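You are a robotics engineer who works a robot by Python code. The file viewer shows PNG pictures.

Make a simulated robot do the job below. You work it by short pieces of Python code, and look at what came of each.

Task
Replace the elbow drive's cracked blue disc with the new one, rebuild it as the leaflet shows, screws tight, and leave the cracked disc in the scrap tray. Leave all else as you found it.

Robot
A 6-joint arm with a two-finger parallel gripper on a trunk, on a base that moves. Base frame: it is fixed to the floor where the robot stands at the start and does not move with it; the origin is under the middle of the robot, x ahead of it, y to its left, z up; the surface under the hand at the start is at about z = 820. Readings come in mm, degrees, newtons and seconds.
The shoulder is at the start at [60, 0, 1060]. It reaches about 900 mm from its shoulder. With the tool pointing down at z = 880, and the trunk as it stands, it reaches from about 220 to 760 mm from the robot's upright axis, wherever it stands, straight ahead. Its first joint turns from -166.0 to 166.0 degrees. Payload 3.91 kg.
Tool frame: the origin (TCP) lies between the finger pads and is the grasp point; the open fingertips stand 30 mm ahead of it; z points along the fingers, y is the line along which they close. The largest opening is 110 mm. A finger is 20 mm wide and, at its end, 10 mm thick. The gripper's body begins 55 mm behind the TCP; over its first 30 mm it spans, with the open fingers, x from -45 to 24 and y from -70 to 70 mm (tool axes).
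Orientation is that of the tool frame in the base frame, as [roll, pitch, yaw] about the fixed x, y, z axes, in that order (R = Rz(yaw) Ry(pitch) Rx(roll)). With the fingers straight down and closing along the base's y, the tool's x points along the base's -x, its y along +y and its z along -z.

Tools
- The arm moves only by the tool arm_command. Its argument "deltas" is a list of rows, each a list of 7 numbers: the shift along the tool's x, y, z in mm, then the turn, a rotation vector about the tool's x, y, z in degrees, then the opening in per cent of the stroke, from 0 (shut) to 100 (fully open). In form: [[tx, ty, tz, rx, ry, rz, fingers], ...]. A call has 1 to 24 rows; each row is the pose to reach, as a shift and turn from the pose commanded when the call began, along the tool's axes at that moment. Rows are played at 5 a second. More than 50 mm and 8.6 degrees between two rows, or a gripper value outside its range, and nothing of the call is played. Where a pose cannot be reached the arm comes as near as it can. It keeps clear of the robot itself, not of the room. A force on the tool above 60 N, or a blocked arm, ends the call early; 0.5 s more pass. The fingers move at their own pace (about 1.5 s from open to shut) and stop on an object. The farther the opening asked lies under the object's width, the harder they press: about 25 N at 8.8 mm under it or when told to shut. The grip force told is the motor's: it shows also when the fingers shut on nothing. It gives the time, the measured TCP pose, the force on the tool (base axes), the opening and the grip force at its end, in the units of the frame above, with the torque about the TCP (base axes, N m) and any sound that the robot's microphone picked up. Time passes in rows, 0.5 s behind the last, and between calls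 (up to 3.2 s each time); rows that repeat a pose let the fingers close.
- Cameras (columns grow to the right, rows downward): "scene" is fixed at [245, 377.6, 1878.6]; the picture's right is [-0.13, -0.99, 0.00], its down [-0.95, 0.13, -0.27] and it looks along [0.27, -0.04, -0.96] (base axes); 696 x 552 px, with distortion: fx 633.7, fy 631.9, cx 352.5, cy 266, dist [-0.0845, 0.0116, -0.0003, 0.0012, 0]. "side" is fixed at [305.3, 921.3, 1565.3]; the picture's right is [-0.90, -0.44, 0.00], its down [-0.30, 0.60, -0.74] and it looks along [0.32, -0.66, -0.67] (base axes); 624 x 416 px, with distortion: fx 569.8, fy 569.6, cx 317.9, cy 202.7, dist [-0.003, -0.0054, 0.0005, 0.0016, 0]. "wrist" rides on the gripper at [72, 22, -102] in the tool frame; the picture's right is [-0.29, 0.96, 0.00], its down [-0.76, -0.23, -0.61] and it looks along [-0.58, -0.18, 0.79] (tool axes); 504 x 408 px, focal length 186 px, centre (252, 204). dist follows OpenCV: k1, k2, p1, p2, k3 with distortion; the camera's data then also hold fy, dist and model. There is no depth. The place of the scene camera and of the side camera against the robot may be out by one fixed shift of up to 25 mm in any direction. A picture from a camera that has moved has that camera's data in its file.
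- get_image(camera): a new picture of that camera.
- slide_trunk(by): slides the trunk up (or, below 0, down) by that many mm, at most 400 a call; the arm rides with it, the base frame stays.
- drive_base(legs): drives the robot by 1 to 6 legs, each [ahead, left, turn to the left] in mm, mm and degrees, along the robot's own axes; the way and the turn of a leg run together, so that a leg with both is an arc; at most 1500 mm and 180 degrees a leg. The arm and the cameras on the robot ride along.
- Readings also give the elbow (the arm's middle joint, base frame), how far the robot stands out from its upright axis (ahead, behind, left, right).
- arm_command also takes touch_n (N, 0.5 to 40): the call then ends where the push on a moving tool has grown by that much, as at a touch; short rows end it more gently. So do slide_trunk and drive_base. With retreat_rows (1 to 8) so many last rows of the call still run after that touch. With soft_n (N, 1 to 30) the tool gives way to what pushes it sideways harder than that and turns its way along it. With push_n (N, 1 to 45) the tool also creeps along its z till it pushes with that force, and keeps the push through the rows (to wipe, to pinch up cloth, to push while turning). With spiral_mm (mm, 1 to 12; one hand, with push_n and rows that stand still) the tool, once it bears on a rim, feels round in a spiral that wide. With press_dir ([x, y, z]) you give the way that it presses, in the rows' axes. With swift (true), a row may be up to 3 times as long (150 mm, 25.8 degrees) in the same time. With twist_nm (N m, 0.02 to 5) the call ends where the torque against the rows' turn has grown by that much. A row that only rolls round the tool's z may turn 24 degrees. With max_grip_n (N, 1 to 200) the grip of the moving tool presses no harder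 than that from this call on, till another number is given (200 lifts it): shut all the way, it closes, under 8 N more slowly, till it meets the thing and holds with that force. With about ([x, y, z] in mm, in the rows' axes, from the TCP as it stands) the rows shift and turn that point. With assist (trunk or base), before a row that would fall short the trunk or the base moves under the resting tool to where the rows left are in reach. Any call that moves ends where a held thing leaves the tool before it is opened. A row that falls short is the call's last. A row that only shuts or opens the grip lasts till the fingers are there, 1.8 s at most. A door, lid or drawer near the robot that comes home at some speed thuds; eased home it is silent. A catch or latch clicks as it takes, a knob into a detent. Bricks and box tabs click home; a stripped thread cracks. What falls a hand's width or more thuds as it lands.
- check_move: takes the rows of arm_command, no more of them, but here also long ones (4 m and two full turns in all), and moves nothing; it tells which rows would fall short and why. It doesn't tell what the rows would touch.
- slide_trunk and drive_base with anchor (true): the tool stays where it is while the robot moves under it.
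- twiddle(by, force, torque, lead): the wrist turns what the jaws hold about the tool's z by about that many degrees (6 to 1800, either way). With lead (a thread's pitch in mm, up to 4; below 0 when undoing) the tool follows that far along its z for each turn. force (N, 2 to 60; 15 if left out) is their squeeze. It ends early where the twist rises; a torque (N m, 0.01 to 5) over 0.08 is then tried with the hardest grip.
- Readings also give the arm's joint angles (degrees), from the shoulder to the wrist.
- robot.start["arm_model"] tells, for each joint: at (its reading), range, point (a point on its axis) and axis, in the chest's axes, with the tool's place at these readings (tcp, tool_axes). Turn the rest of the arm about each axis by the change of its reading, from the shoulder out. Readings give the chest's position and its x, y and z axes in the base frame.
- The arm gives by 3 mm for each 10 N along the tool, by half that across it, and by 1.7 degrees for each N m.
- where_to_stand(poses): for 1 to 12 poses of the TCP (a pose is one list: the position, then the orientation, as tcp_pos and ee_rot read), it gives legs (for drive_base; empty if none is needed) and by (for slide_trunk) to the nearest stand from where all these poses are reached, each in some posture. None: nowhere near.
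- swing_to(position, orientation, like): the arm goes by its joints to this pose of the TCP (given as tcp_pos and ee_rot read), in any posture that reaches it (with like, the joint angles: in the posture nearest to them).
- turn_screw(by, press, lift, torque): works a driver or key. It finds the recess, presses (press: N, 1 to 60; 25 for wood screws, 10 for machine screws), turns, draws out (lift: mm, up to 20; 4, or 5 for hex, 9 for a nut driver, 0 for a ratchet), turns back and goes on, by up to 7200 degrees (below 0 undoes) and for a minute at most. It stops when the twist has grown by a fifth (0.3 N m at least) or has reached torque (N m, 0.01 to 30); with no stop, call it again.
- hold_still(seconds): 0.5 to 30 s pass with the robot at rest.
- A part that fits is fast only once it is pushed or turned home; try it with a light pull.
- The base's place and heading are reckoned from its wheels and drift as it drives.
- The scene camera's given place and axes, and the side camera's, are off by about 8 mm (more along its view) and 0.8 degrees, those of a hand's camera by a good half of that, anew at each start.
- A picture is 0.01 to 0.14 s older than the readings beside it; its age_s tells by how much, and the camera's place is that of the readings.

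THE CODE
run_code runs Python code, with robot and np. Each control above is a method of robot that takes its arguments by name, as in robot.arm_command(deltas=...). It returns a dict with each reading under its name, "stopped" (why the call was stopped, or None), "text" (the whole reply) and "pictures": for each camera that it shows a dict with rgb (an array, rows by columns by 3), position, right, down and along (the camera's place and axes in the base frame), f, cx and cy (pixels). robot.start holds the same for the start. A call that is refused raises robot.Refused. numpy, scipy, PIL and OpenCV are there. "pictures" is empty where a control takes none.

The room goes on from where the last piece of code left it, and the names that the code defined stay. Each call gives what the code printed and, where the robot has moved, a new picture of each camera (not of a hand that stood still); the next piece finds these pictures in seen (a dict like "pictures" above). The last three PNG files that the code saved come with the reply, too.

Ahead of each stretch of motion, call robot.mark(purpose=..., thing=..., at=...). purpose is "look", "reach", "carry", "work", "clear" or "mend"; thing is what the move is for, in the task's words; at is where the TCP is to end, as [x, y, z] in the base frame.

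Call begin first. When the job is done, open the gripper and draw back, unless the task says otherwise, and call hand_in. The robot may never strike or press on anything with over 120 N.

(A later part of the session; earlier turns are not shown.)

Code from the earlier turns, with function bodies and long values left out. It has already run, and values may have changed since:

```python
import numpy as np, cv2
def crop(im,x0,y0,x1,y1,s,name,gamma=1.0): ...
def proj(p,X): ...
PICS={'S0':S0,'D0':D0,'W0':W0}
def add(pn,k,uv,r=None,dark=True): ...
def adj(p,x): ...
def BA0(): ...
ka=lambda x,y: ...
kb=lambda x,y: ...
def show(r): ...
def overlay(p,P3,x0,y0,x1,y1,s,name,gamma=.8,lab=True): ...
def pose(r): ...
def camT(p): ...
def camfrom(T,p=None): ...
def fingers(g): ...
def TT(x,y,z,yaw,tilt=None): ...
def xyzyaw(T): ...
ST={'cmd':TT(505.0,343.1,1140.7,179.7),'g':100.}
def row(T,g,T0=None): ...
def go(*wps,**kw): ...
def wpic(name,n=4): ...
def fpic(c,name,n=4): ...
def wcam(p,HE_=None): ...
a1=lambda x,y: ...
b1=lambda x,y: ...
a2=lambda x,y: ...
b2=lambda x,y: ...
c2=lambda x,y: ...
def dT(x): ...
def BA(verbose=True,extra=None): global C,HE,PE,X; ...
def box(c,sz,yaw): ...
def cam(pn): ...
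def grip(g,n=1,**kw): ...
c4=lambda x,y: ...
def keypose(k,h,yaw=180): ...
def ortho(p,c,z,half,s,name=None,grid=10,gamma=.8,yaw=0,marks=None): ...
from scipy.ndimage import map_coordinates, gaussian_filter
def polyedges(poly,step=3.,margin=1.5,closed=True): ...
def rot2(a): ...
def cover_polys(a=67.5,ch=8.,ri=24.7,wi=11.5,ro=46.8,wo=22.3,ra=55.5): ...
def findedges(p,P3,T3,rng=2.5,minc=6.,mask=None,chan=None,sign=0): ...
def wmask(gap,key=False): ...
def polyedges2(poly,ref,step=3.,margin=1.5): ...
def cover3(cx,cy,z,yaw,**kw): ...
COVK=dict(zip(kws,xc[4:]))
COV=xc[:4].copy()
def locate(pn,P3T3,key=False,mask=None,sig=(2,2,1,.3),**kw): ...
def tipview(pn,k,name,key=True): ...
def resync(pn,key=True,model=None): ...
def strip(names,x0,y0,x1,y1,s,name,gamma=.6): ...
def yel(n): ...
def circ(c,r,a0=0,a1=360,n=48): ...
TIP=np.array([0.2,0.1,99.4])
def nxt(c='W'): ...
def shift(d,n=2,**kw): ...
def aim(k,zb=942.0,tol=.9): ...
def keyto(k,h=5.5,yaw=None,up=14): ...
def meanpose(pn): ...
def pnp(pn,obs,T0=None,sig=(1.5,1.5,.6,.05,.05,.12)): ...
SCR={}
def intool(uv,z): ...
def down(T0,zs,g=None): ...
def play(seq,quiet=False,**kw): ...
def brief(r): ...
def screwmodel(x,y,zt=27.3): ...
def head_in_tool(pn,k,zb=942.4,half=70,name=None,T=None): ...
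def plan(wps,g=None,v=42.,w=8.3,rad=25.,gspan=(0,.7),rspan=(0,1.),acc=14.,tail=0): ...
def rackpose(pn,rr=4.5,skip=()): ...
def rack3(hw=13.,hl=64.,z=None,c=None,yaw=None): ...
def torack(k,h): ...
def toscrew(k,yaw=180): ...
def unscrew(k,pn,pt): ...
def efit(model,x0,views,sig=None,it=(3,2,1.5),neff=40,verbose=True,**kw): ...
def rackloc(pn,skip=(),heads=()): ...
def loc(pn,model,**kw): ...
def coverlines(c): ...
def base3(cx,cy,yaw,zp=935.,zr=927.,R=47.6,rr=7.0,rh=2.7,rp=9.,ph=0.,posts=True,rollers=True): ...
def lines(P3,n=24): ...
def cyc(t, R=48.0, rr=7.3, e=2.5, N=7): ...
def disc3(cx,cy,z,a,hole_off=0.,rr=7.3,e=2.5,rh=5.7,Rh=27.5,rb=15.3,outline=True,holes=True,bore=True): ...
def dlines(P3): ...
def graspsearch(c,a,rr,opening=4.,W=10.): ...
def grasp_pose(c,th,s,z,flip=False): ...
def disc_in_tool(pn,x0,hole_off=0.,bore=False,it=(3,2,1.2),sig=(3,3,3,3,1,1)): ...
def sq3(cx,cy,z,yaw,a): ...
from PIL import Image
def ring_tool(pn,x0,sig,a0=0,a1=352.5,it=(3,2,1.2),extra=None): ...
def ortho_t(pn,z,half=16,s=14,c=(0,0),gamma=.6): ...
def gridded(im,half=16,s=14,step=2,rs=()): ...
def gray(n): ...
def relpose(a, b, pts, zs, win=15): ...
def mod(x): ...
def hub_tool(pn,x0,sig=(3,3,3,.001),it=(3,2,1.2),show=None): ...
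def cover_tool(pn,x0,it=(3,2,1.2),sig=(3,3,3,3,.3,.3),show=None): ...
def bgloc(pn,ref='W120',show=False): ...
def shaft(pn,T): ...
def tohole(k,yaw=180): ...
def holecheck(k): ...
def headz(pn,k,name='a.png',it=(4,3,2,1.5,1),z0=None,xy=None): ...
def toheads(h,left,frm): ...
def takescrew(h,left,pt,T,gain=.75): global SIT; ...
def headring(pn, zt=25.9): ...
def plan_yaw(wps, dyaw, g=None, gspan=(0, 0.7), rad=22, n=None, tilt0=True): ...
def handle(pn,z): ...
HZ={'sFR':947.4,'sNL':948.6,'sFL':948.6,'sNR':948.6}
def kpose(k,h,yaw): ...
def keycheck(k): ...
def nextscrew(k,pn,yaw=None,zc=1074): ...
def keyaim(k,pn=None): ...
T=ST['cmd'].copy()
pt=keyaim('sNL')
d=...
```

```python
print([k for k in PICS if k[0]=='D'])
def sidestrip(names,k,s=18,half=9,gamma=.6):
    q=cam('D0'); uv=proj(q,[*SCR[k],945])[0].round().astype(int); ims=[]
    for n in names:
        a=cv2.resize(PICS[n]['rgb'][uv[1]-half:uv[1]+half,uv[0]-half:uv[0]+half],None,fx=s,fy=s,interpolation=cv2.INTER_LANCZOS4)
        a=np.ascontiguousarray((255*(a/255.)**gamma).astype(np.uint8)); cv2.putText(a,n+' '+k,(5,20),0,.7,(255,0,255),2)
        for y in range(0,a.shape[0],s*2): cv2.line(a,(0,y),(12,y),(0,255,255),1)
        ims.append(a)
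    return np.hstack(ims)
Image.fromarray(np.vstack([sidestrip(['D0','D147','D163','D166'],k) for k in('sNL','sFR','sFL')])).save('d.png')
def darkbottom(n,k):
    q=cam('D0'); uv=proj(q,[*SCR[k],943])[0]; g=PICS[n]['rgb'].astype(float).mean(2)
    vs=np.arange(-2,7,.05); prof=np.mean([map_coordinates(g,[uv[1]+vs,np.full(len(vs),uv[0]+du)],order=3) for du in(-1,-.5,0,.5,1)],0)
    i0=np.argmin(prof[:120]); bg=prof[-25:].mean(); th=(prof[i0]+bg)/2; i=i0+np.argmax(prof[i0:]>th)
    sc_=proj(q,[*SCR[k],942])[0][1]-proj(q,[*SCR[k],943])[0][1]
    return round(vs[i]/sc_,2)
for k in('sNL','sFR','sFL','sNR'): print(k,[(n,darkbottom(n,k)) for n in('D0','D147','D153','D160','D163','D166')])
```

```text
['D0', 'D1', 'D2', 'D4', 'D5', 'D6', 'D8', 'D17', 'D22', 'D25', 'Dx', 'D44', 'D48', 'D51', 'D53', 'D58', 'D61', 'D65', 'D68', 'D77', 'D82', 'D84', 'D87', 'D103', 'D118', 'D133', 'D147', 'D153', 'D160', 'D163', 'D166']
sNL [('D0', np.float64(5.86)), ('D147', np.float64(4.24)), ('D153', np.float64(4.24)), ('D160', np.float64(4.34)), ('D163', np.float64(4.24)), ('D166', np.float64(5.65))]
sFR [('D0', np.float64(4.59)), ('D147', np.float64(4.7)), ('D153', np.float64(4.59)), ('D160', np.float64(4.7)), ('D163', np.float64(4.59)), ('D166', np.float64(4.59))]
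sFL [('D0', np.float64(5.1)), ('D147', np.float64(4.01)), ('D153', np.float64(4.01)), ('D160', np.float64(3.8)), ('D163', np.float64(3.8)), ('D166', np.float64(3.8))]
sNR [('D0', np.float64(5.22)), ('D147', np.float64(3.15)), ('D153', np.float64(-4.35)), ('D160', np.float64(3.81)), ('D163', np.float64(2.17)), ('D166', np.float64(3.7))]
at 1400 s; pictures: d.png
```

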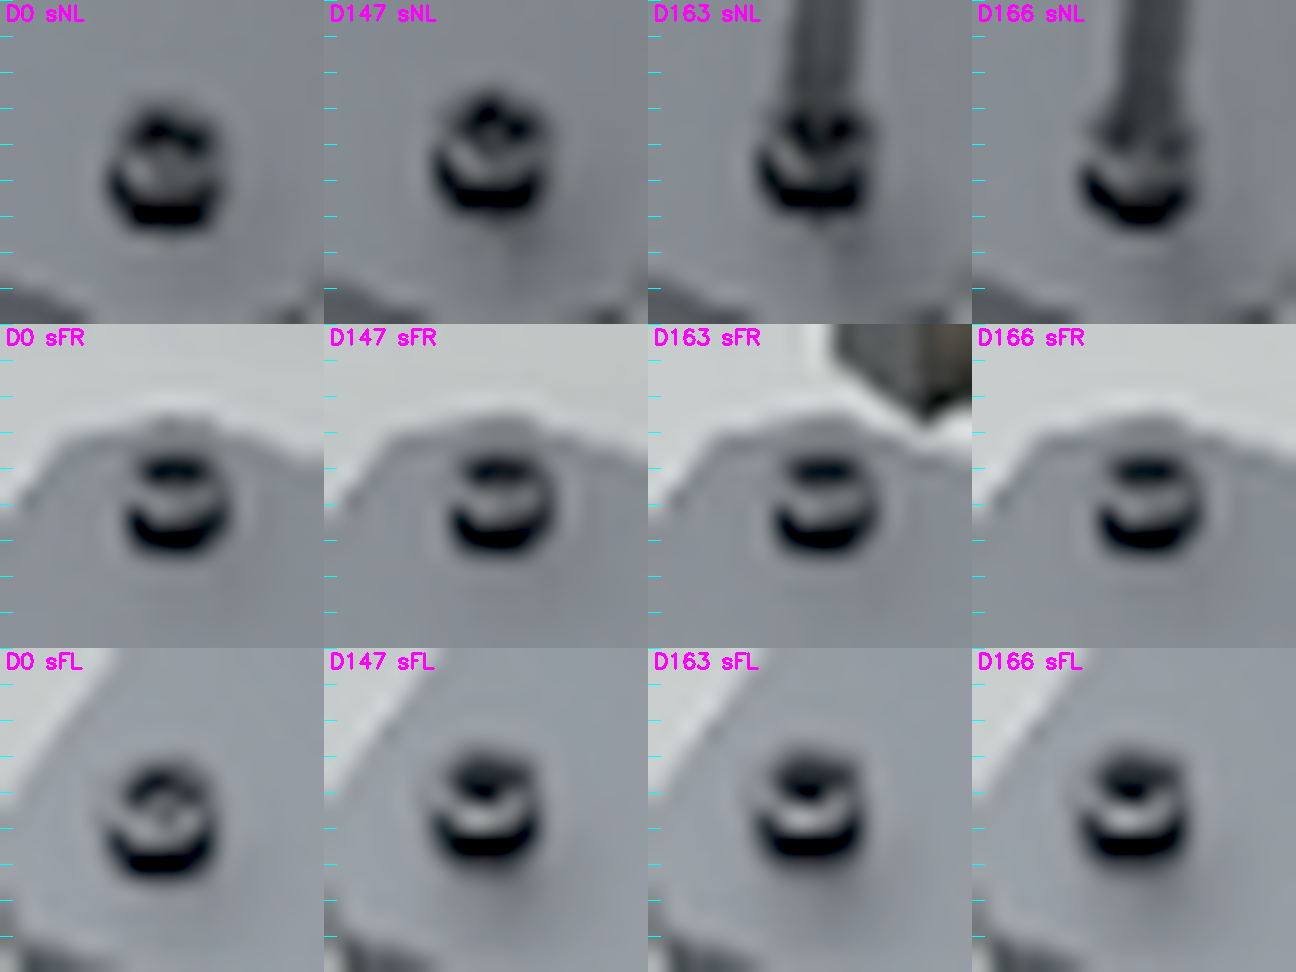

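```python
HZ['sNL']=947.6
pn='W165'; T=loc(pn,cover3(*COV,**COVK),key=True,it=(4,3,2,1.5,1)); pt=head_in_tool(pn,'sNL',zb=942.5,T=T)
print('tip',(T@np.r_[TIP,1])[:3],SCR['sNL'])
hp=(T@np.r_[pt,1])[:3]; print('head',hp)
ST['cmd']=T.copy(); yw=xyzyaw(T)[3]
Tg=TT(0,0,0,yw); Tg[:3,3]=np.r_[hp[:2],HZ['sNL']+5]-Tg[:3,:3]@np.array([-.2,0,99.4])
r=play(plan([Tg],acc=1.2),quiet=True)
e,tip,T=keycheck('sNL')
```

```text
efit n [290] med px [0.15]
  located W165 offset [-0.202 -0.78  -0.352 -0.022]
  actual [ 478.349  419.089 1052.388   58.459    0.681   -0.65 ] minus cmd [-1.451 -1.211 -0.112 -0.041 -0.067  0.043]
  efit n [21] med px [0.09]
W165 sNL head in tool [ -0.23    0.681 107.401] z used 1052.39
tip [479.667 420.388 953.005] [479.505 419.433]
head [480.028 419.813 945.   ]
W167 cmd [ 480.133  419.983 1052.      58.459   -0.      -0.   ] 
  read-cmd [ 0.667  2.117  2.3    0.041 -0.341  0.209] cam-cmd [-0.456  1.699  1.999 -0.103 -0.43   0.124]
  efit n [279] med px [0.12]
  located W167 offset [-0.038 -1.47  -0.768  0.034]
  actual [ 480.2    420.421 1053.381   58.562   -0.386    0.166] minus cmd [ 0.068  0.438  1.381  0.103 -0.386  0.166]
tip [480.103 419.87  953.983] screw minus tip [-0.597 -0.438]
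  efit n [21] med px [0.13]
W167 sNL head in tool [  0.229  -0.368 108.282] z used 1053.38
at 1401 s; pictures: scene, wrist, side, a.png, b.png
```

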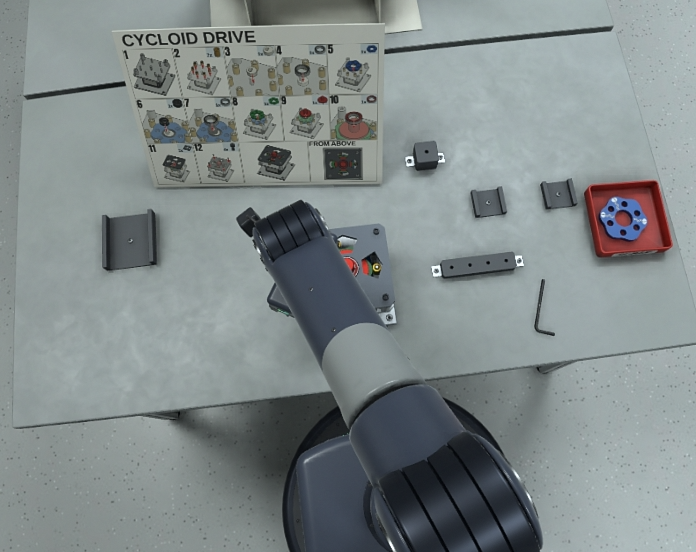

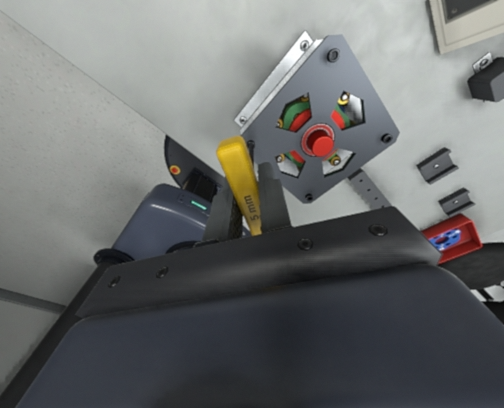

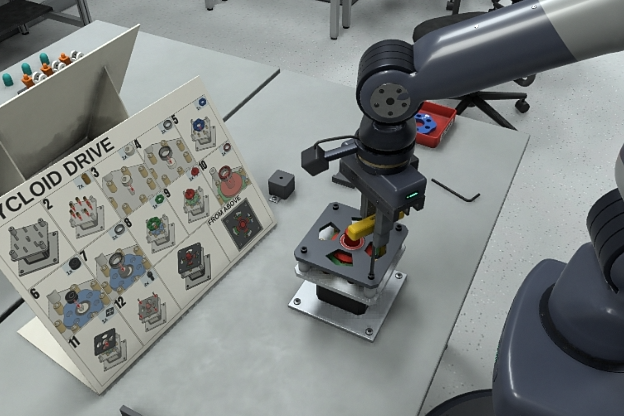

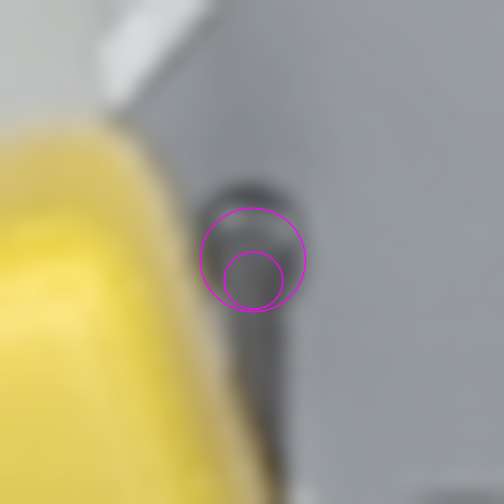

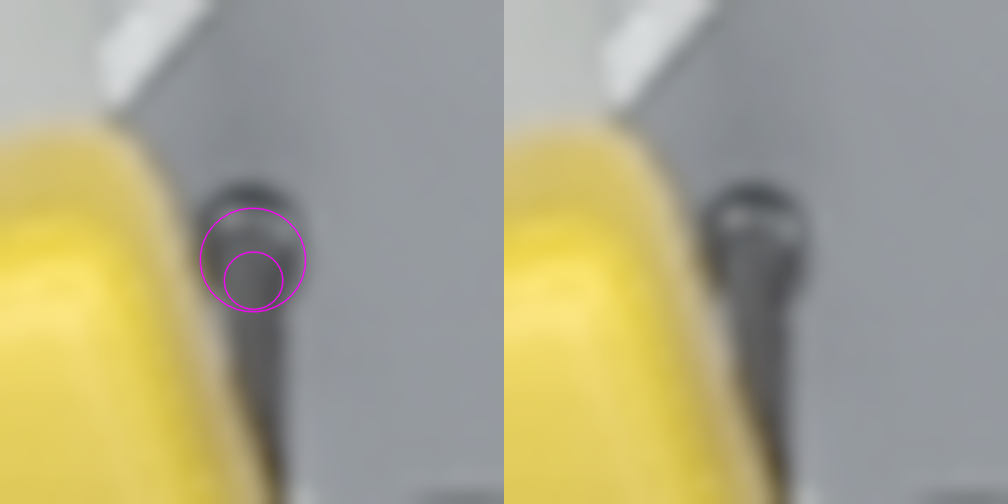

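```python
robot.mark(purpose="work", thing="tighten the near-left cover screw", at=[*SCR['sNL'],1044])
r=robot.turn_screw(by=1440,press=10,lift=5); brief(r)
ST['cmd']=pose(r); pn=nxt(); p=wpic(pn,8); print(yel(pn)); WL=pn
dn=nxt('D'); d=fpic('side',dn,10); print(darkbottom(dn,'sNL'),darkbottom('D0','sNL'))
Image.fromarray(sidestrip(['D0','D163','D166',dn],'sNL')).save('d.png')
```

```text
t: 1433.2 | tcp_pos: [479.3, 419.7, 1045.8] | ee_rot: [-179.8, -0.6, -140.5] | force: [-0.7, -1.2, 0.9] | wrist_torque: [-0.07, 0.01, 0.04] | finger_gap: 15.3 | finger_force: 24.9 | turned: 247.0 | stopped: the twist has grown
W168 cmd [ 479.3    419.7   1045.8    219.5     -0.536    0.336] 
  read-cmd [0. 0. 0. 0. 0. 0.] cam-cmd [0.263 0.809 0.637 0.053 0.1   0.034]
(np.float64(2308.58212243455), np.float64(238.12815287135257), np.float64(176.59661927966738), np.float64(565.9943335478996))
5.86 5.86
at 1433 s; pictures: scene, wrist, side, d.png
```

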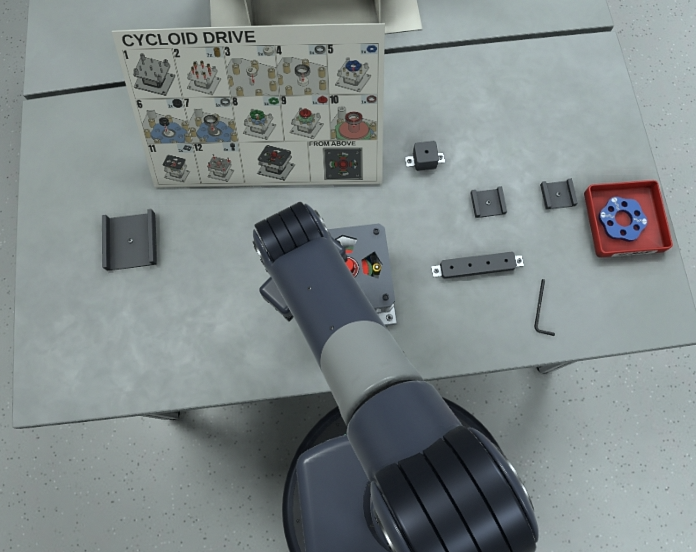

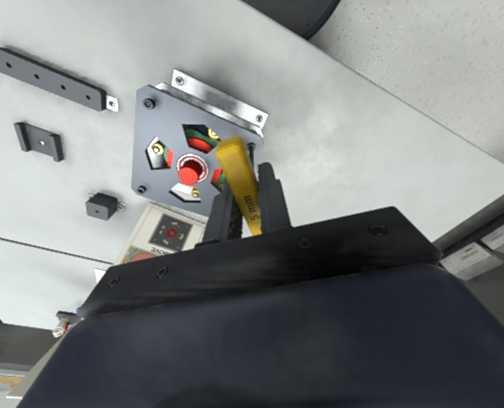

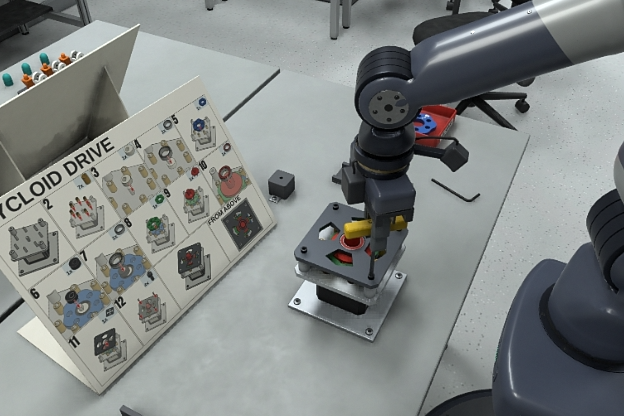

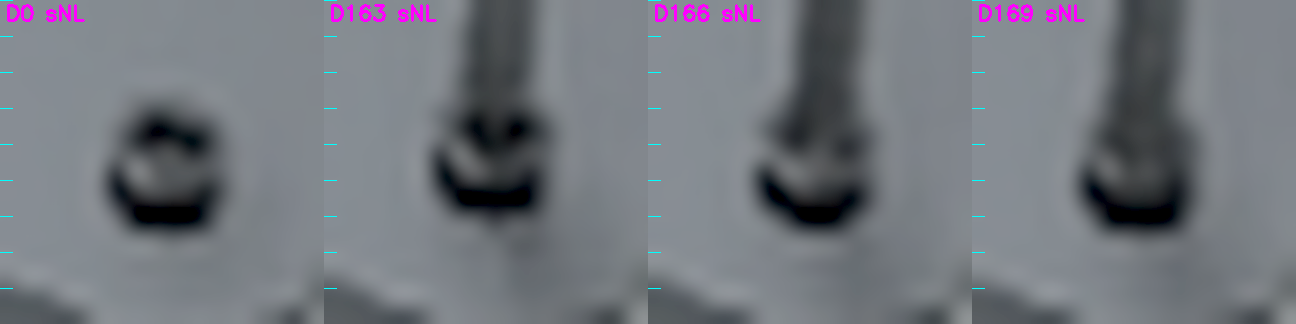

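```python
pn=WL; T=loc(pn,cover3(*COV,**COVK),key=True,it=(4,3,2,1.5,1)); pt=head_in_tool(pn,'sNL',zb=942.1,T=T,name='w.png')
e,tip,T=nextscrew('sFL',WL,yaw=200,zc=1068)
print(yel(list(PICS)[-1]))
```

```text
efit n [228] med px [0.15]
  located W168 offset [-0.015 -0.132 -0.048  0.132]
  actual [ 479.417  419.972 1046.07   219.758   -0.487    0.351] minus cmd [0.117 0.272 0.27  0.258 0.049 0.015]
  efit n [21] med px [0.08]
W168 sNL head in tool [ -0.413   0.269 101.471] z used 1046.07
  efit n [228] med px [0.15]
  located W168 offset [-0.015 -0.132 -0.048  0.132]
  actual [ 479.417  419.972 1046.07   219.758   -0.487    0.351] minus cmd [0.117 0.272 0.27  0.258 0.049 0.015]
t: 1435.7 | tcp_pos: [587.5, 417.3, 1053.4] | ee_rot: [179.8, 0.1, -159.9] | force: [0.2, -0.8, -0.4] | wrist_torque: [0.01, -0.01, 0.0] | finger_gap: 15.3 | finger_force: 25.0
W170 cmd [ 587.191  417.517 1053.5    200.       0.       0.   ] 
  read-cmd [ 0.309 -0.217 -0.1    0.1    0.222 -0.025] cam-cmd [ 1.013  0.092 -0.348 -0.061  0.245 -0.179]
  efit n [247] med px [0.12]
  located W170 offset [-0.513 -0.254  0.749  0.103]
  actual [ 587.34   417.2   1054.025  200.223    0.234   -0.101] minus cmd [ 0.149 -0.317  0.525  0.223  0.234 -0.101]
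tip [587.293 417.631 954.626] screw minus tip [-0.324 -0.089]
  efit n [21] med px [0.08]
W170 sFL head in tool [  1.013   0.839 107.926] z used 1054.03
(np.float64(2200.488628861158), np.float64(239.76743516372338), np.float64(177.82326685513945), np.float64(533.8822661899358))
at 1436 s; pictures: scene, wrist, side, w.png, a.png, b.png
```

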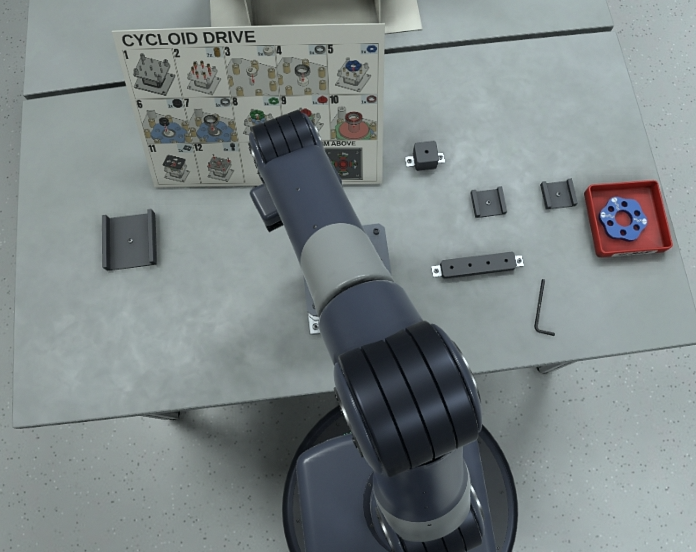

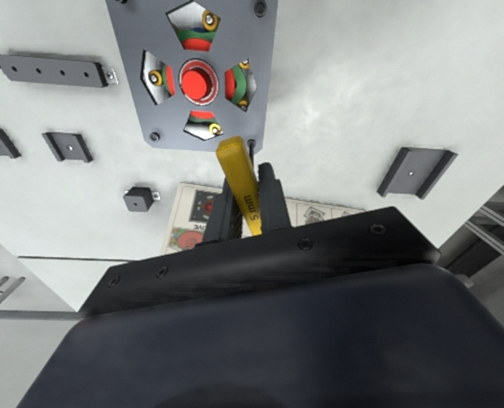

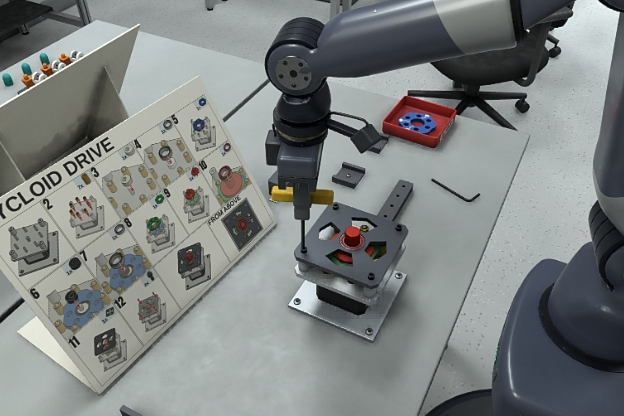

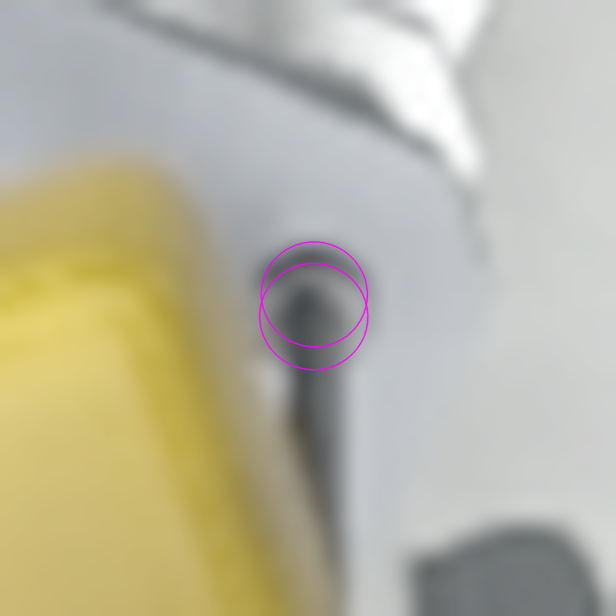

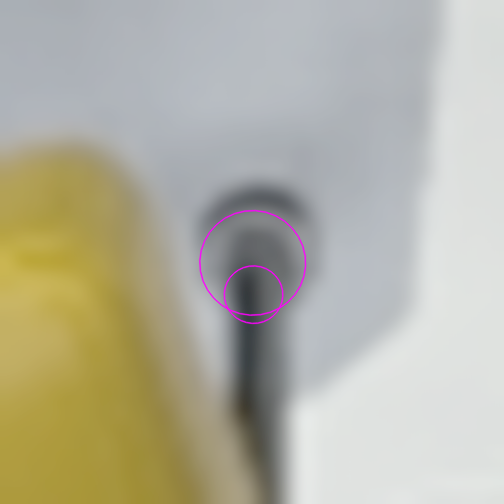

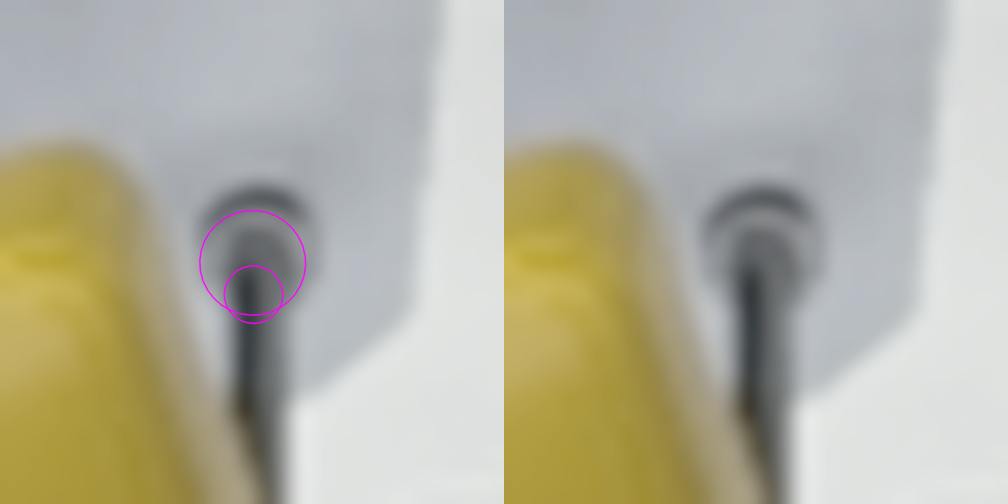

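```python
T=ST['cmd'].copy(); T[:3,3]+=T[:3,:2]@np.array([.75,.45]); T[2,3]-=.5
r=play([(T,0)],quiet=True)
e,tip,T=keycheck('sFL'); pt=head_in_tool(list(PICS)[-1],'sFL',zb=HZ['sFL']-5,T=T)
if np.linalg.norm(pt[:2]-[0,.1])<1.1:
    robot.mark(purpose="work", thing="tighten the far-left cover screw", at=[*SCR['sFL'],1044])
    r=robot.turn_screw(by=1440,press=10,lift=5); brief(r)
    ST['cmd']=pose(r); pn=nxt(); p=wpic(pn,8); print(yel(pn)); WL=pn
    dn=nxt('D'); d=fpic('side',dn,10); print(darkbottom(dn,'sFL'),darkbottom('D0','sFL'))
    Image.fromarray(sidestrip(['D0','D166',dn],'sFL')).save('d.png')
```

```text
W171 cmd [ 586.332  417.683 1053.     200.       0.       0.   ] 
  read-cmd [ 1.768 -0.483  0.9    0.1    0.222 -0.025] cam-cmd [ 1.689 -0.701 -1.488 -0.035  0.155 -0.077]
  efit n [247] med px [0.13]
  located W171 offset [-0.891  0.048  0.456  0.087]
  actual [ 587.169  417.139 1053.162  200.219    0.189   -0.05 ] minus cmd [ 0.837 -0.544  0.162  0.219  0.189 -0.05 ]
tip [587.034 417.491 953.762] screw minus tip [-0.065  0.051]
  efit n [21] med px [0.1]
W171 sFL head in tool [  0.797   0.873 107.063] z used 1053.16
  efit n [21] med px [0.1]
W171 sFL head in tool [  0.797   0.873 107.063] z used 1053.16
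at 1436 s; pictures: scene, wrist, side, a.png, b.png
```

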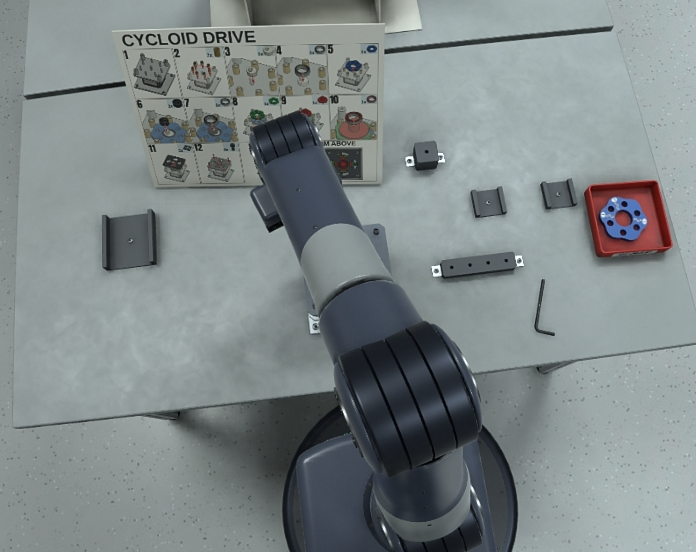

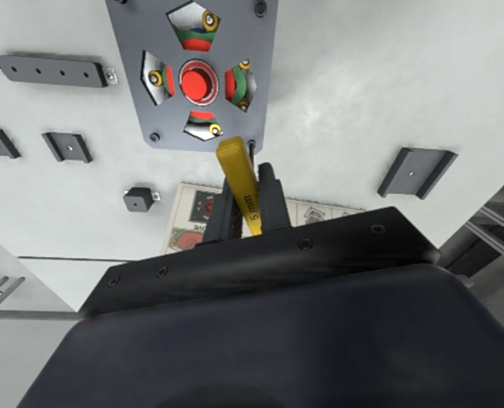

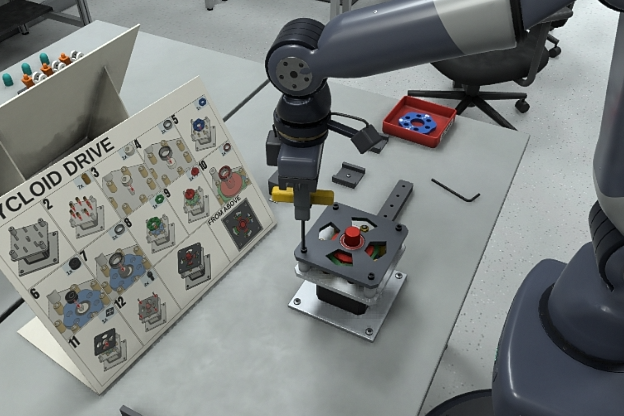

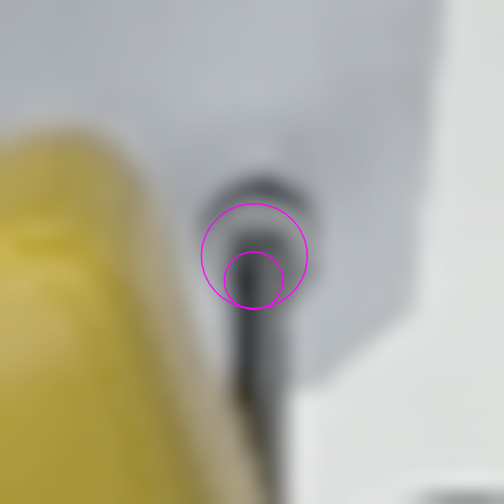

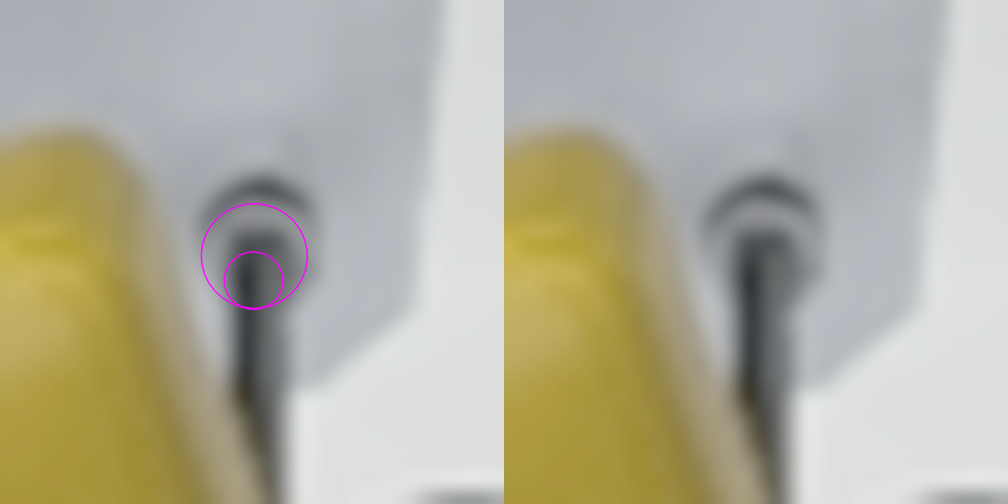

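```python
robot.mark(purpose="work", thing="tighten the far-left cover screw", at=[*SCR['sFL'],1044])
r=robot.turn_screw(by=1440,press=10,lift=5); brief(r)
ST['cmd']=pose(r); pn=nxt(); p=wpic(pn,8); print(yel(pn)); WL=pn
dn=nxt('D'); d=fpic('side',dn,10); print(darkbottom(dn,'sFL'),darkbottom('D0','sFL'))
Image.fromarray(sidestrip(['D0','D166',dn],'sFL')).save('d.png')
```

```text
t: 1491.0 | tcp_pos: [587.7, 419.5, 1052.4] | ee_rot: [179.8, 0.0, 55.6] | force: [-0.6, -0.5, -0.7] | wrist_torque: [0.0, 0.01, 0.02] | finger_gap: 15.3 | finger_force: 25.6 | turned: 451.0
W172 cmd [ 587.7    419.5   1052.4     55.6     -0.113   -0.165] 
  read-cmd [0. 0. 0. 0. 0. 0.] cam-cmd [-1.365 -0.788  0.424 -0.194 -0.004  0.095]
(np.float64(2233.7896460132392), np.float64(239.74598245355597), np.float64(176.53242034185286), np.float64(559.140367531237))
4.99 5.1
at 1491 s; pictures: scene, wrist, side, d.png
```

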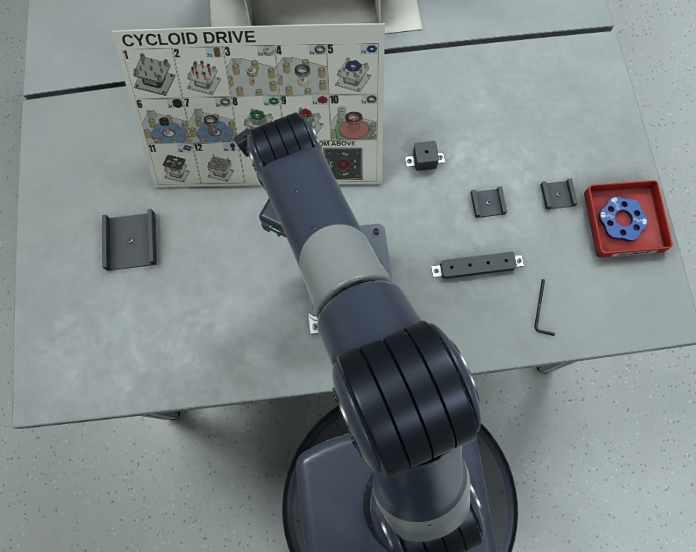

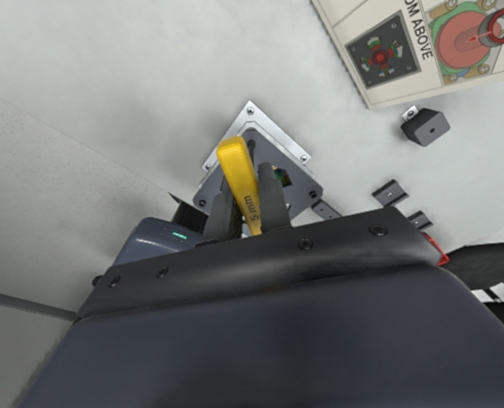

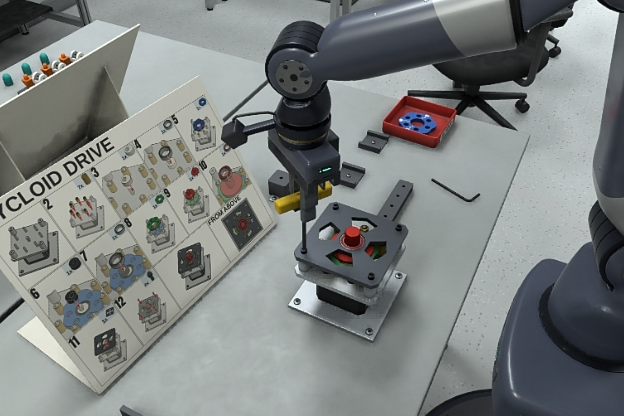

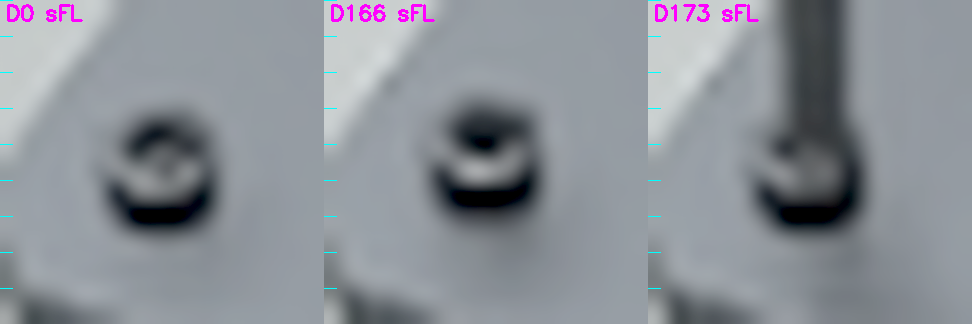

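```python
HZ['sFL']=947.4
pt=head_in_tool(WL,'sFL',zb=942.3,T=meanpose(WL),name='a.png'); print(xyzyaw(meanpose(WL)))
if np.linalg.norm(pt[:2]-[0,.2])<1.2:
    r=robot.turn_screw(by=1440,press=10,lift=5); brief(r)
    ST['cmd']=pose(r); pn=nxt(); p=wpic(pn,8); print(yel(pn)); WL=pn
    dn=nxt('D'); d=fpic('side',dn,10); print(darkbottom(dn,'sFL'),darkbottom('D0','sFL'))
    Image.fromarray(sidestrip(['D0','D173',dn],'sFL')).save('d.png')
```

```text
efit n [21] med px [0.14]
W172 sFL head in tool [  0.31    0.449 107.814] z used 1052.61
[ 587.018  419.106 1052.612   55.603   -0.115   -0.118]
t: 1499.6 | tcp_pos: [587.6, 417.9, 1045.9] | ee_rot: [179.9, 0.1, -134.4] | force: [-0.6, 0.3, 2.5] | wrist_torque: [0.08, 0.05, 0.04] | finger_gap: 15.3 | finger_force: 24.6 | turned: 56.0 | stopped: the twist has grown
W174 cmd [ 587.6    417.9   1045.9    225.6      0.141    0.001] 
  read-cmd [0. 0. 0. 0. 0. 0.] cam-cmd [ 0.608 -0.026  0.583 -0.139  0.019 -0.073]
(np.float64(2172.069487498444), np.float64(239.88232443588095), np.float64(177.44783870063043), np.float64(528.9299939199633))
5.1 5.1
at 1500 s; pictures: scene, wrist, side, a.png, d.png
```

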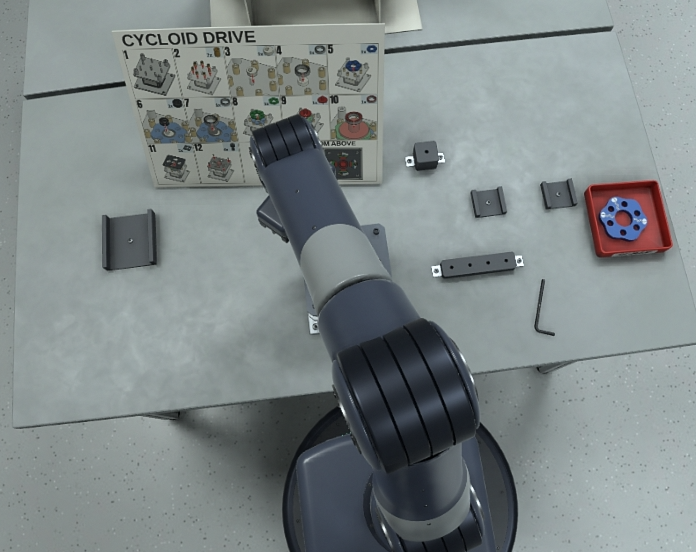

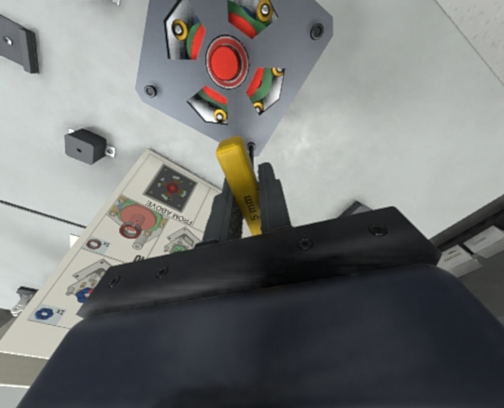

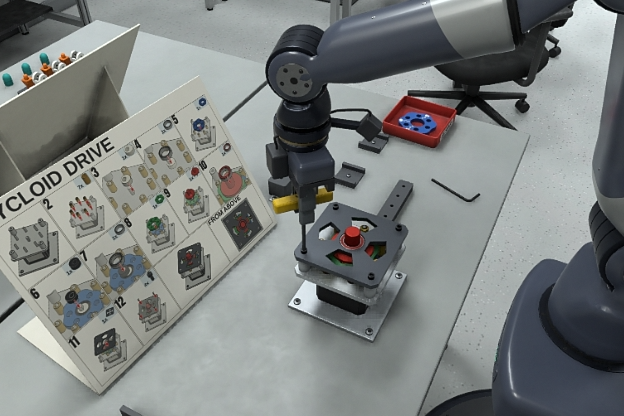

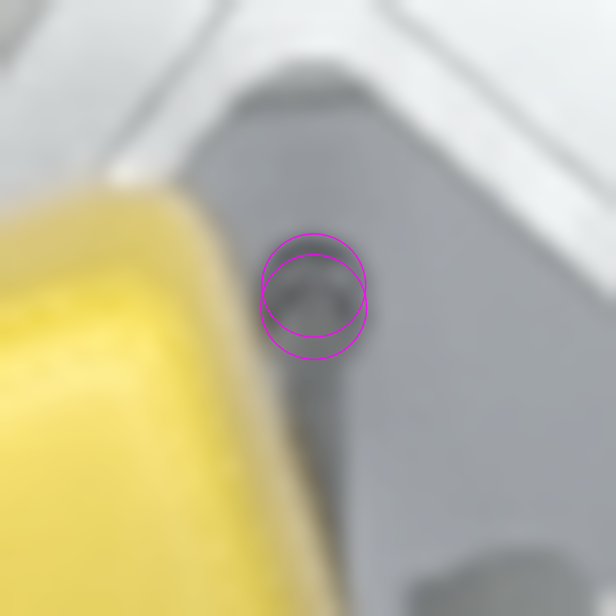

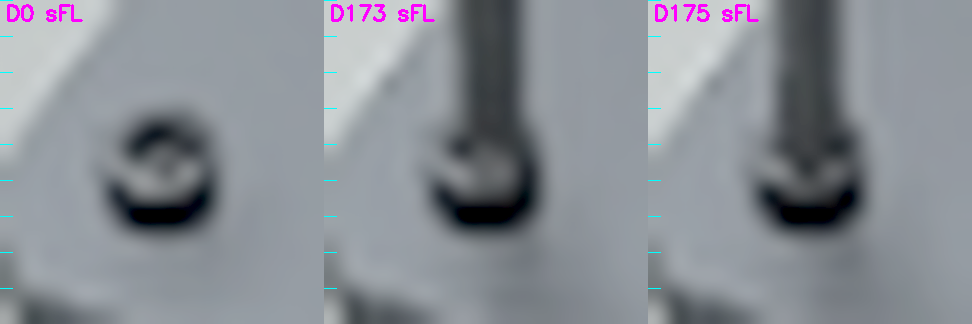

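```python
T=loc(WL,cover3(*COV,**COVK),key=True,it=(4,3,2,1.5,1)); pt=head_in_tool(WL,'sFL',zb=942.1,T=T)
e,tip,T=nextscrew('sNR',WL,yaw=275,zc=1074)
pn=list(PICS)[-1]; pt=keyaim('sNR',pn)
```

```text
efit n [225] med px [0.11]
  located W174 offset [-1.203 -0.405 -0.055  0.057]
  actual [ 586.701  417.483 1046.136  225.688    0.151   -0.034] minus cmd [-0.899 -0.417  0.236  0.088  0.01  -0.036]
  efit n [21] med px [0.1]
W174 sFL head in tool [  0.124   0.19  101.537] z used 1046.14
  efit n [225] med px [0.11]
  located W174 offset [-1.203 -0.405 -0.055  0.057]
  actual [ 586.701  417.483 1046.136  225.688    0.151   -0.034] minus cmd [-0.899 -0.417  0.236  0.088  0.01  -0.036]
t: 1502.3 | tcp_pos: [479.9, 312.9, 1053.5] | ee_rot: [180.0, -0.3, -85.1] | force: [-0.2, -0.6, 0.1] | wrist_torque: [0.0, 0.01, 0.04] | finger_gap: 15.3 | finger_force: 25.0
W176 cmd [ 477.697  312.177 1053.5    275.      -0.       0.   ] 
  read-cmd [ 2.203  0.723  0.    -0.1   -0.299 -0.026] cam-cmd [ 1.347  0.454  0.514 -0.273 -0.021 -0.142]
  efit n [130] med px [0.16]
  located W176 offset [-0.639  2.008 -0.666 -0.004]
  actual [ 478.834  314.774 1053.09   274.91    -0.159   -0.084] minus cmd [ 1.136  2.596 -0.41  -0.09  -0.159 -0.084]
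tip [478.897 314.289 953.691] screw minus tip [-1.282 -2.32 ]
  efit n [21] med px [0.04]
W176 sNR head in tool [  0.85    1.617 106.991] z used 1053.09
  efit n [21] med px [0.04]
W176 sNR head in tool [  0.673   1.557 107.572] z used 1053.67
at 1502 s; pictures: scene, wrist, side, b.png, a.png
```

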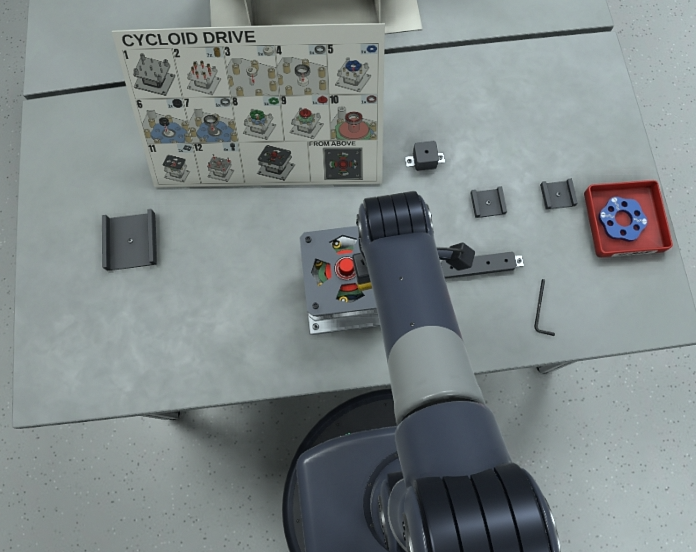

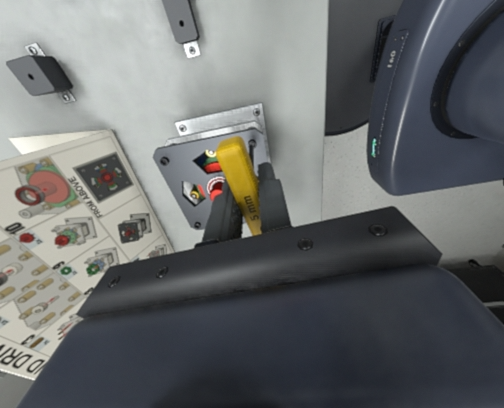

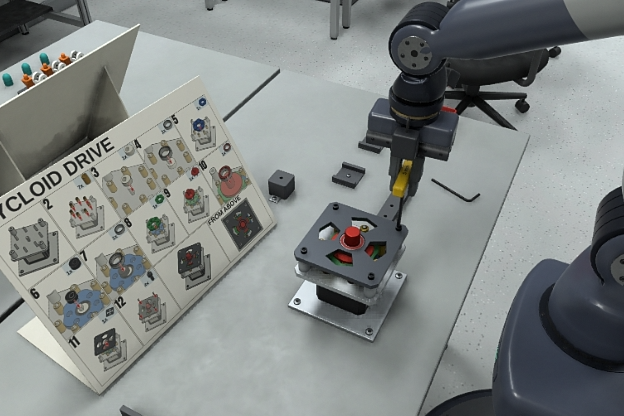

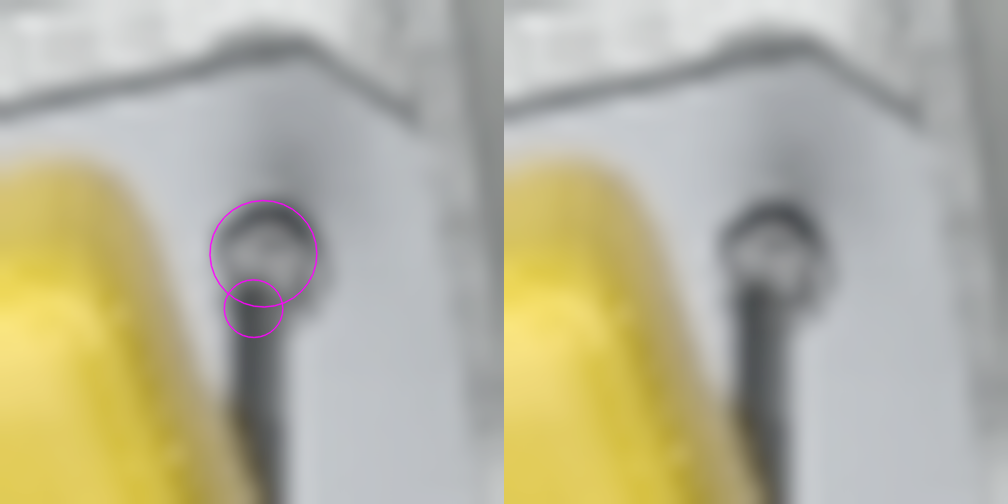

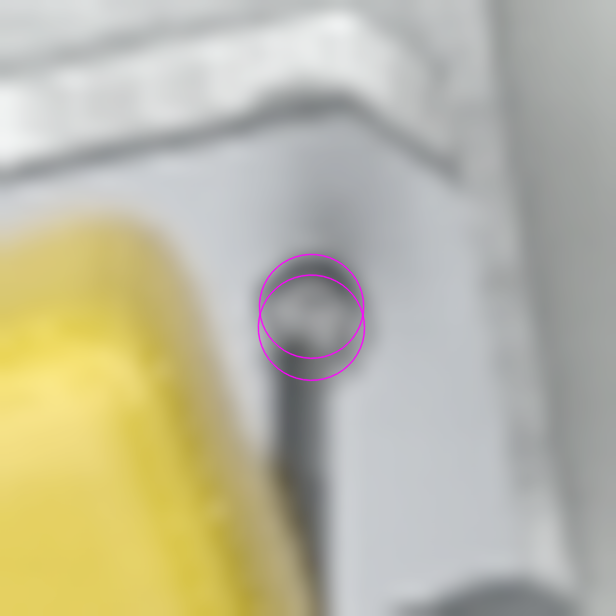

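```python
T=ST['cmd'].copy(); T[:3,3]+=T[:3,:2]@(pt[:2]-[0,.15])*.9
r=play([(T,0)],quiet=True)
pt=keyaim('sNR')
if np.linalg.norm(pt[:2]-[0,.15])<1.0:
    robot.mark(purpose="work", thing="tighten the near-right cover screw", at=[*SCR['sNR'],1044])
    r=robot.turn_screw(by=1440,press=10,lift=5); brief(r)
    ST['cmd']=pose(r); pn=nxt(); p=wpic(pn,8); print(yel(pn)); WL=pn
    dn=nxt('D'); d=fpic('side',dn,10); print(darkbottom(dn,'sNR'),darkbottom('D0','sNR'))
    Image.fromarray(sidestrip(['D0','D175',dn],'sNR')).save('d.png')
```

```text
W177 cmd [ 476.489  311.464 1053.5    275.      -0.       0.   ] 
  read-cmd [ 0.211  0.636 -0.1   -0.1   -0.182 -0.216] cam-cmd [ 0.235  0.865  0.893 -0.207 -0.032 -0.122]
  efit n [21] med px [0.11]
W177 sNR head in tool [  0.108   0.07  107.665] z used 1053.76
t: 1559.0 | tcp_pos: [478.9, 313.5, 1046.2] | ee_rot: [-179.7, -0.2, -82.2] | force: [0.1, 0.1, 1.6] | wrist_torque: [-0.05, 0.01, -0.01] | finger_gap: 15.3 | finger_force: 25.4 | turned: 629.0 | stopped: the twist has grown
W178 cmd [ 478.9    313.5   1046.2    277.8     -0.157   -0.324] 
  read-cmd [0. 0. 0. 0. 0. 0.] cam-cmd [-0.854 -0.716  0.416 -0.101  0.037 -0.008]
(np.float64(2496.2208264145934), np.float64(237.07158564762076), np.float64(177.25503941429494), np.float64(547.4399890198014))
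5.22 5.22
at 1559 s; pictures: scene, wrist, side, a.png, d.png
```

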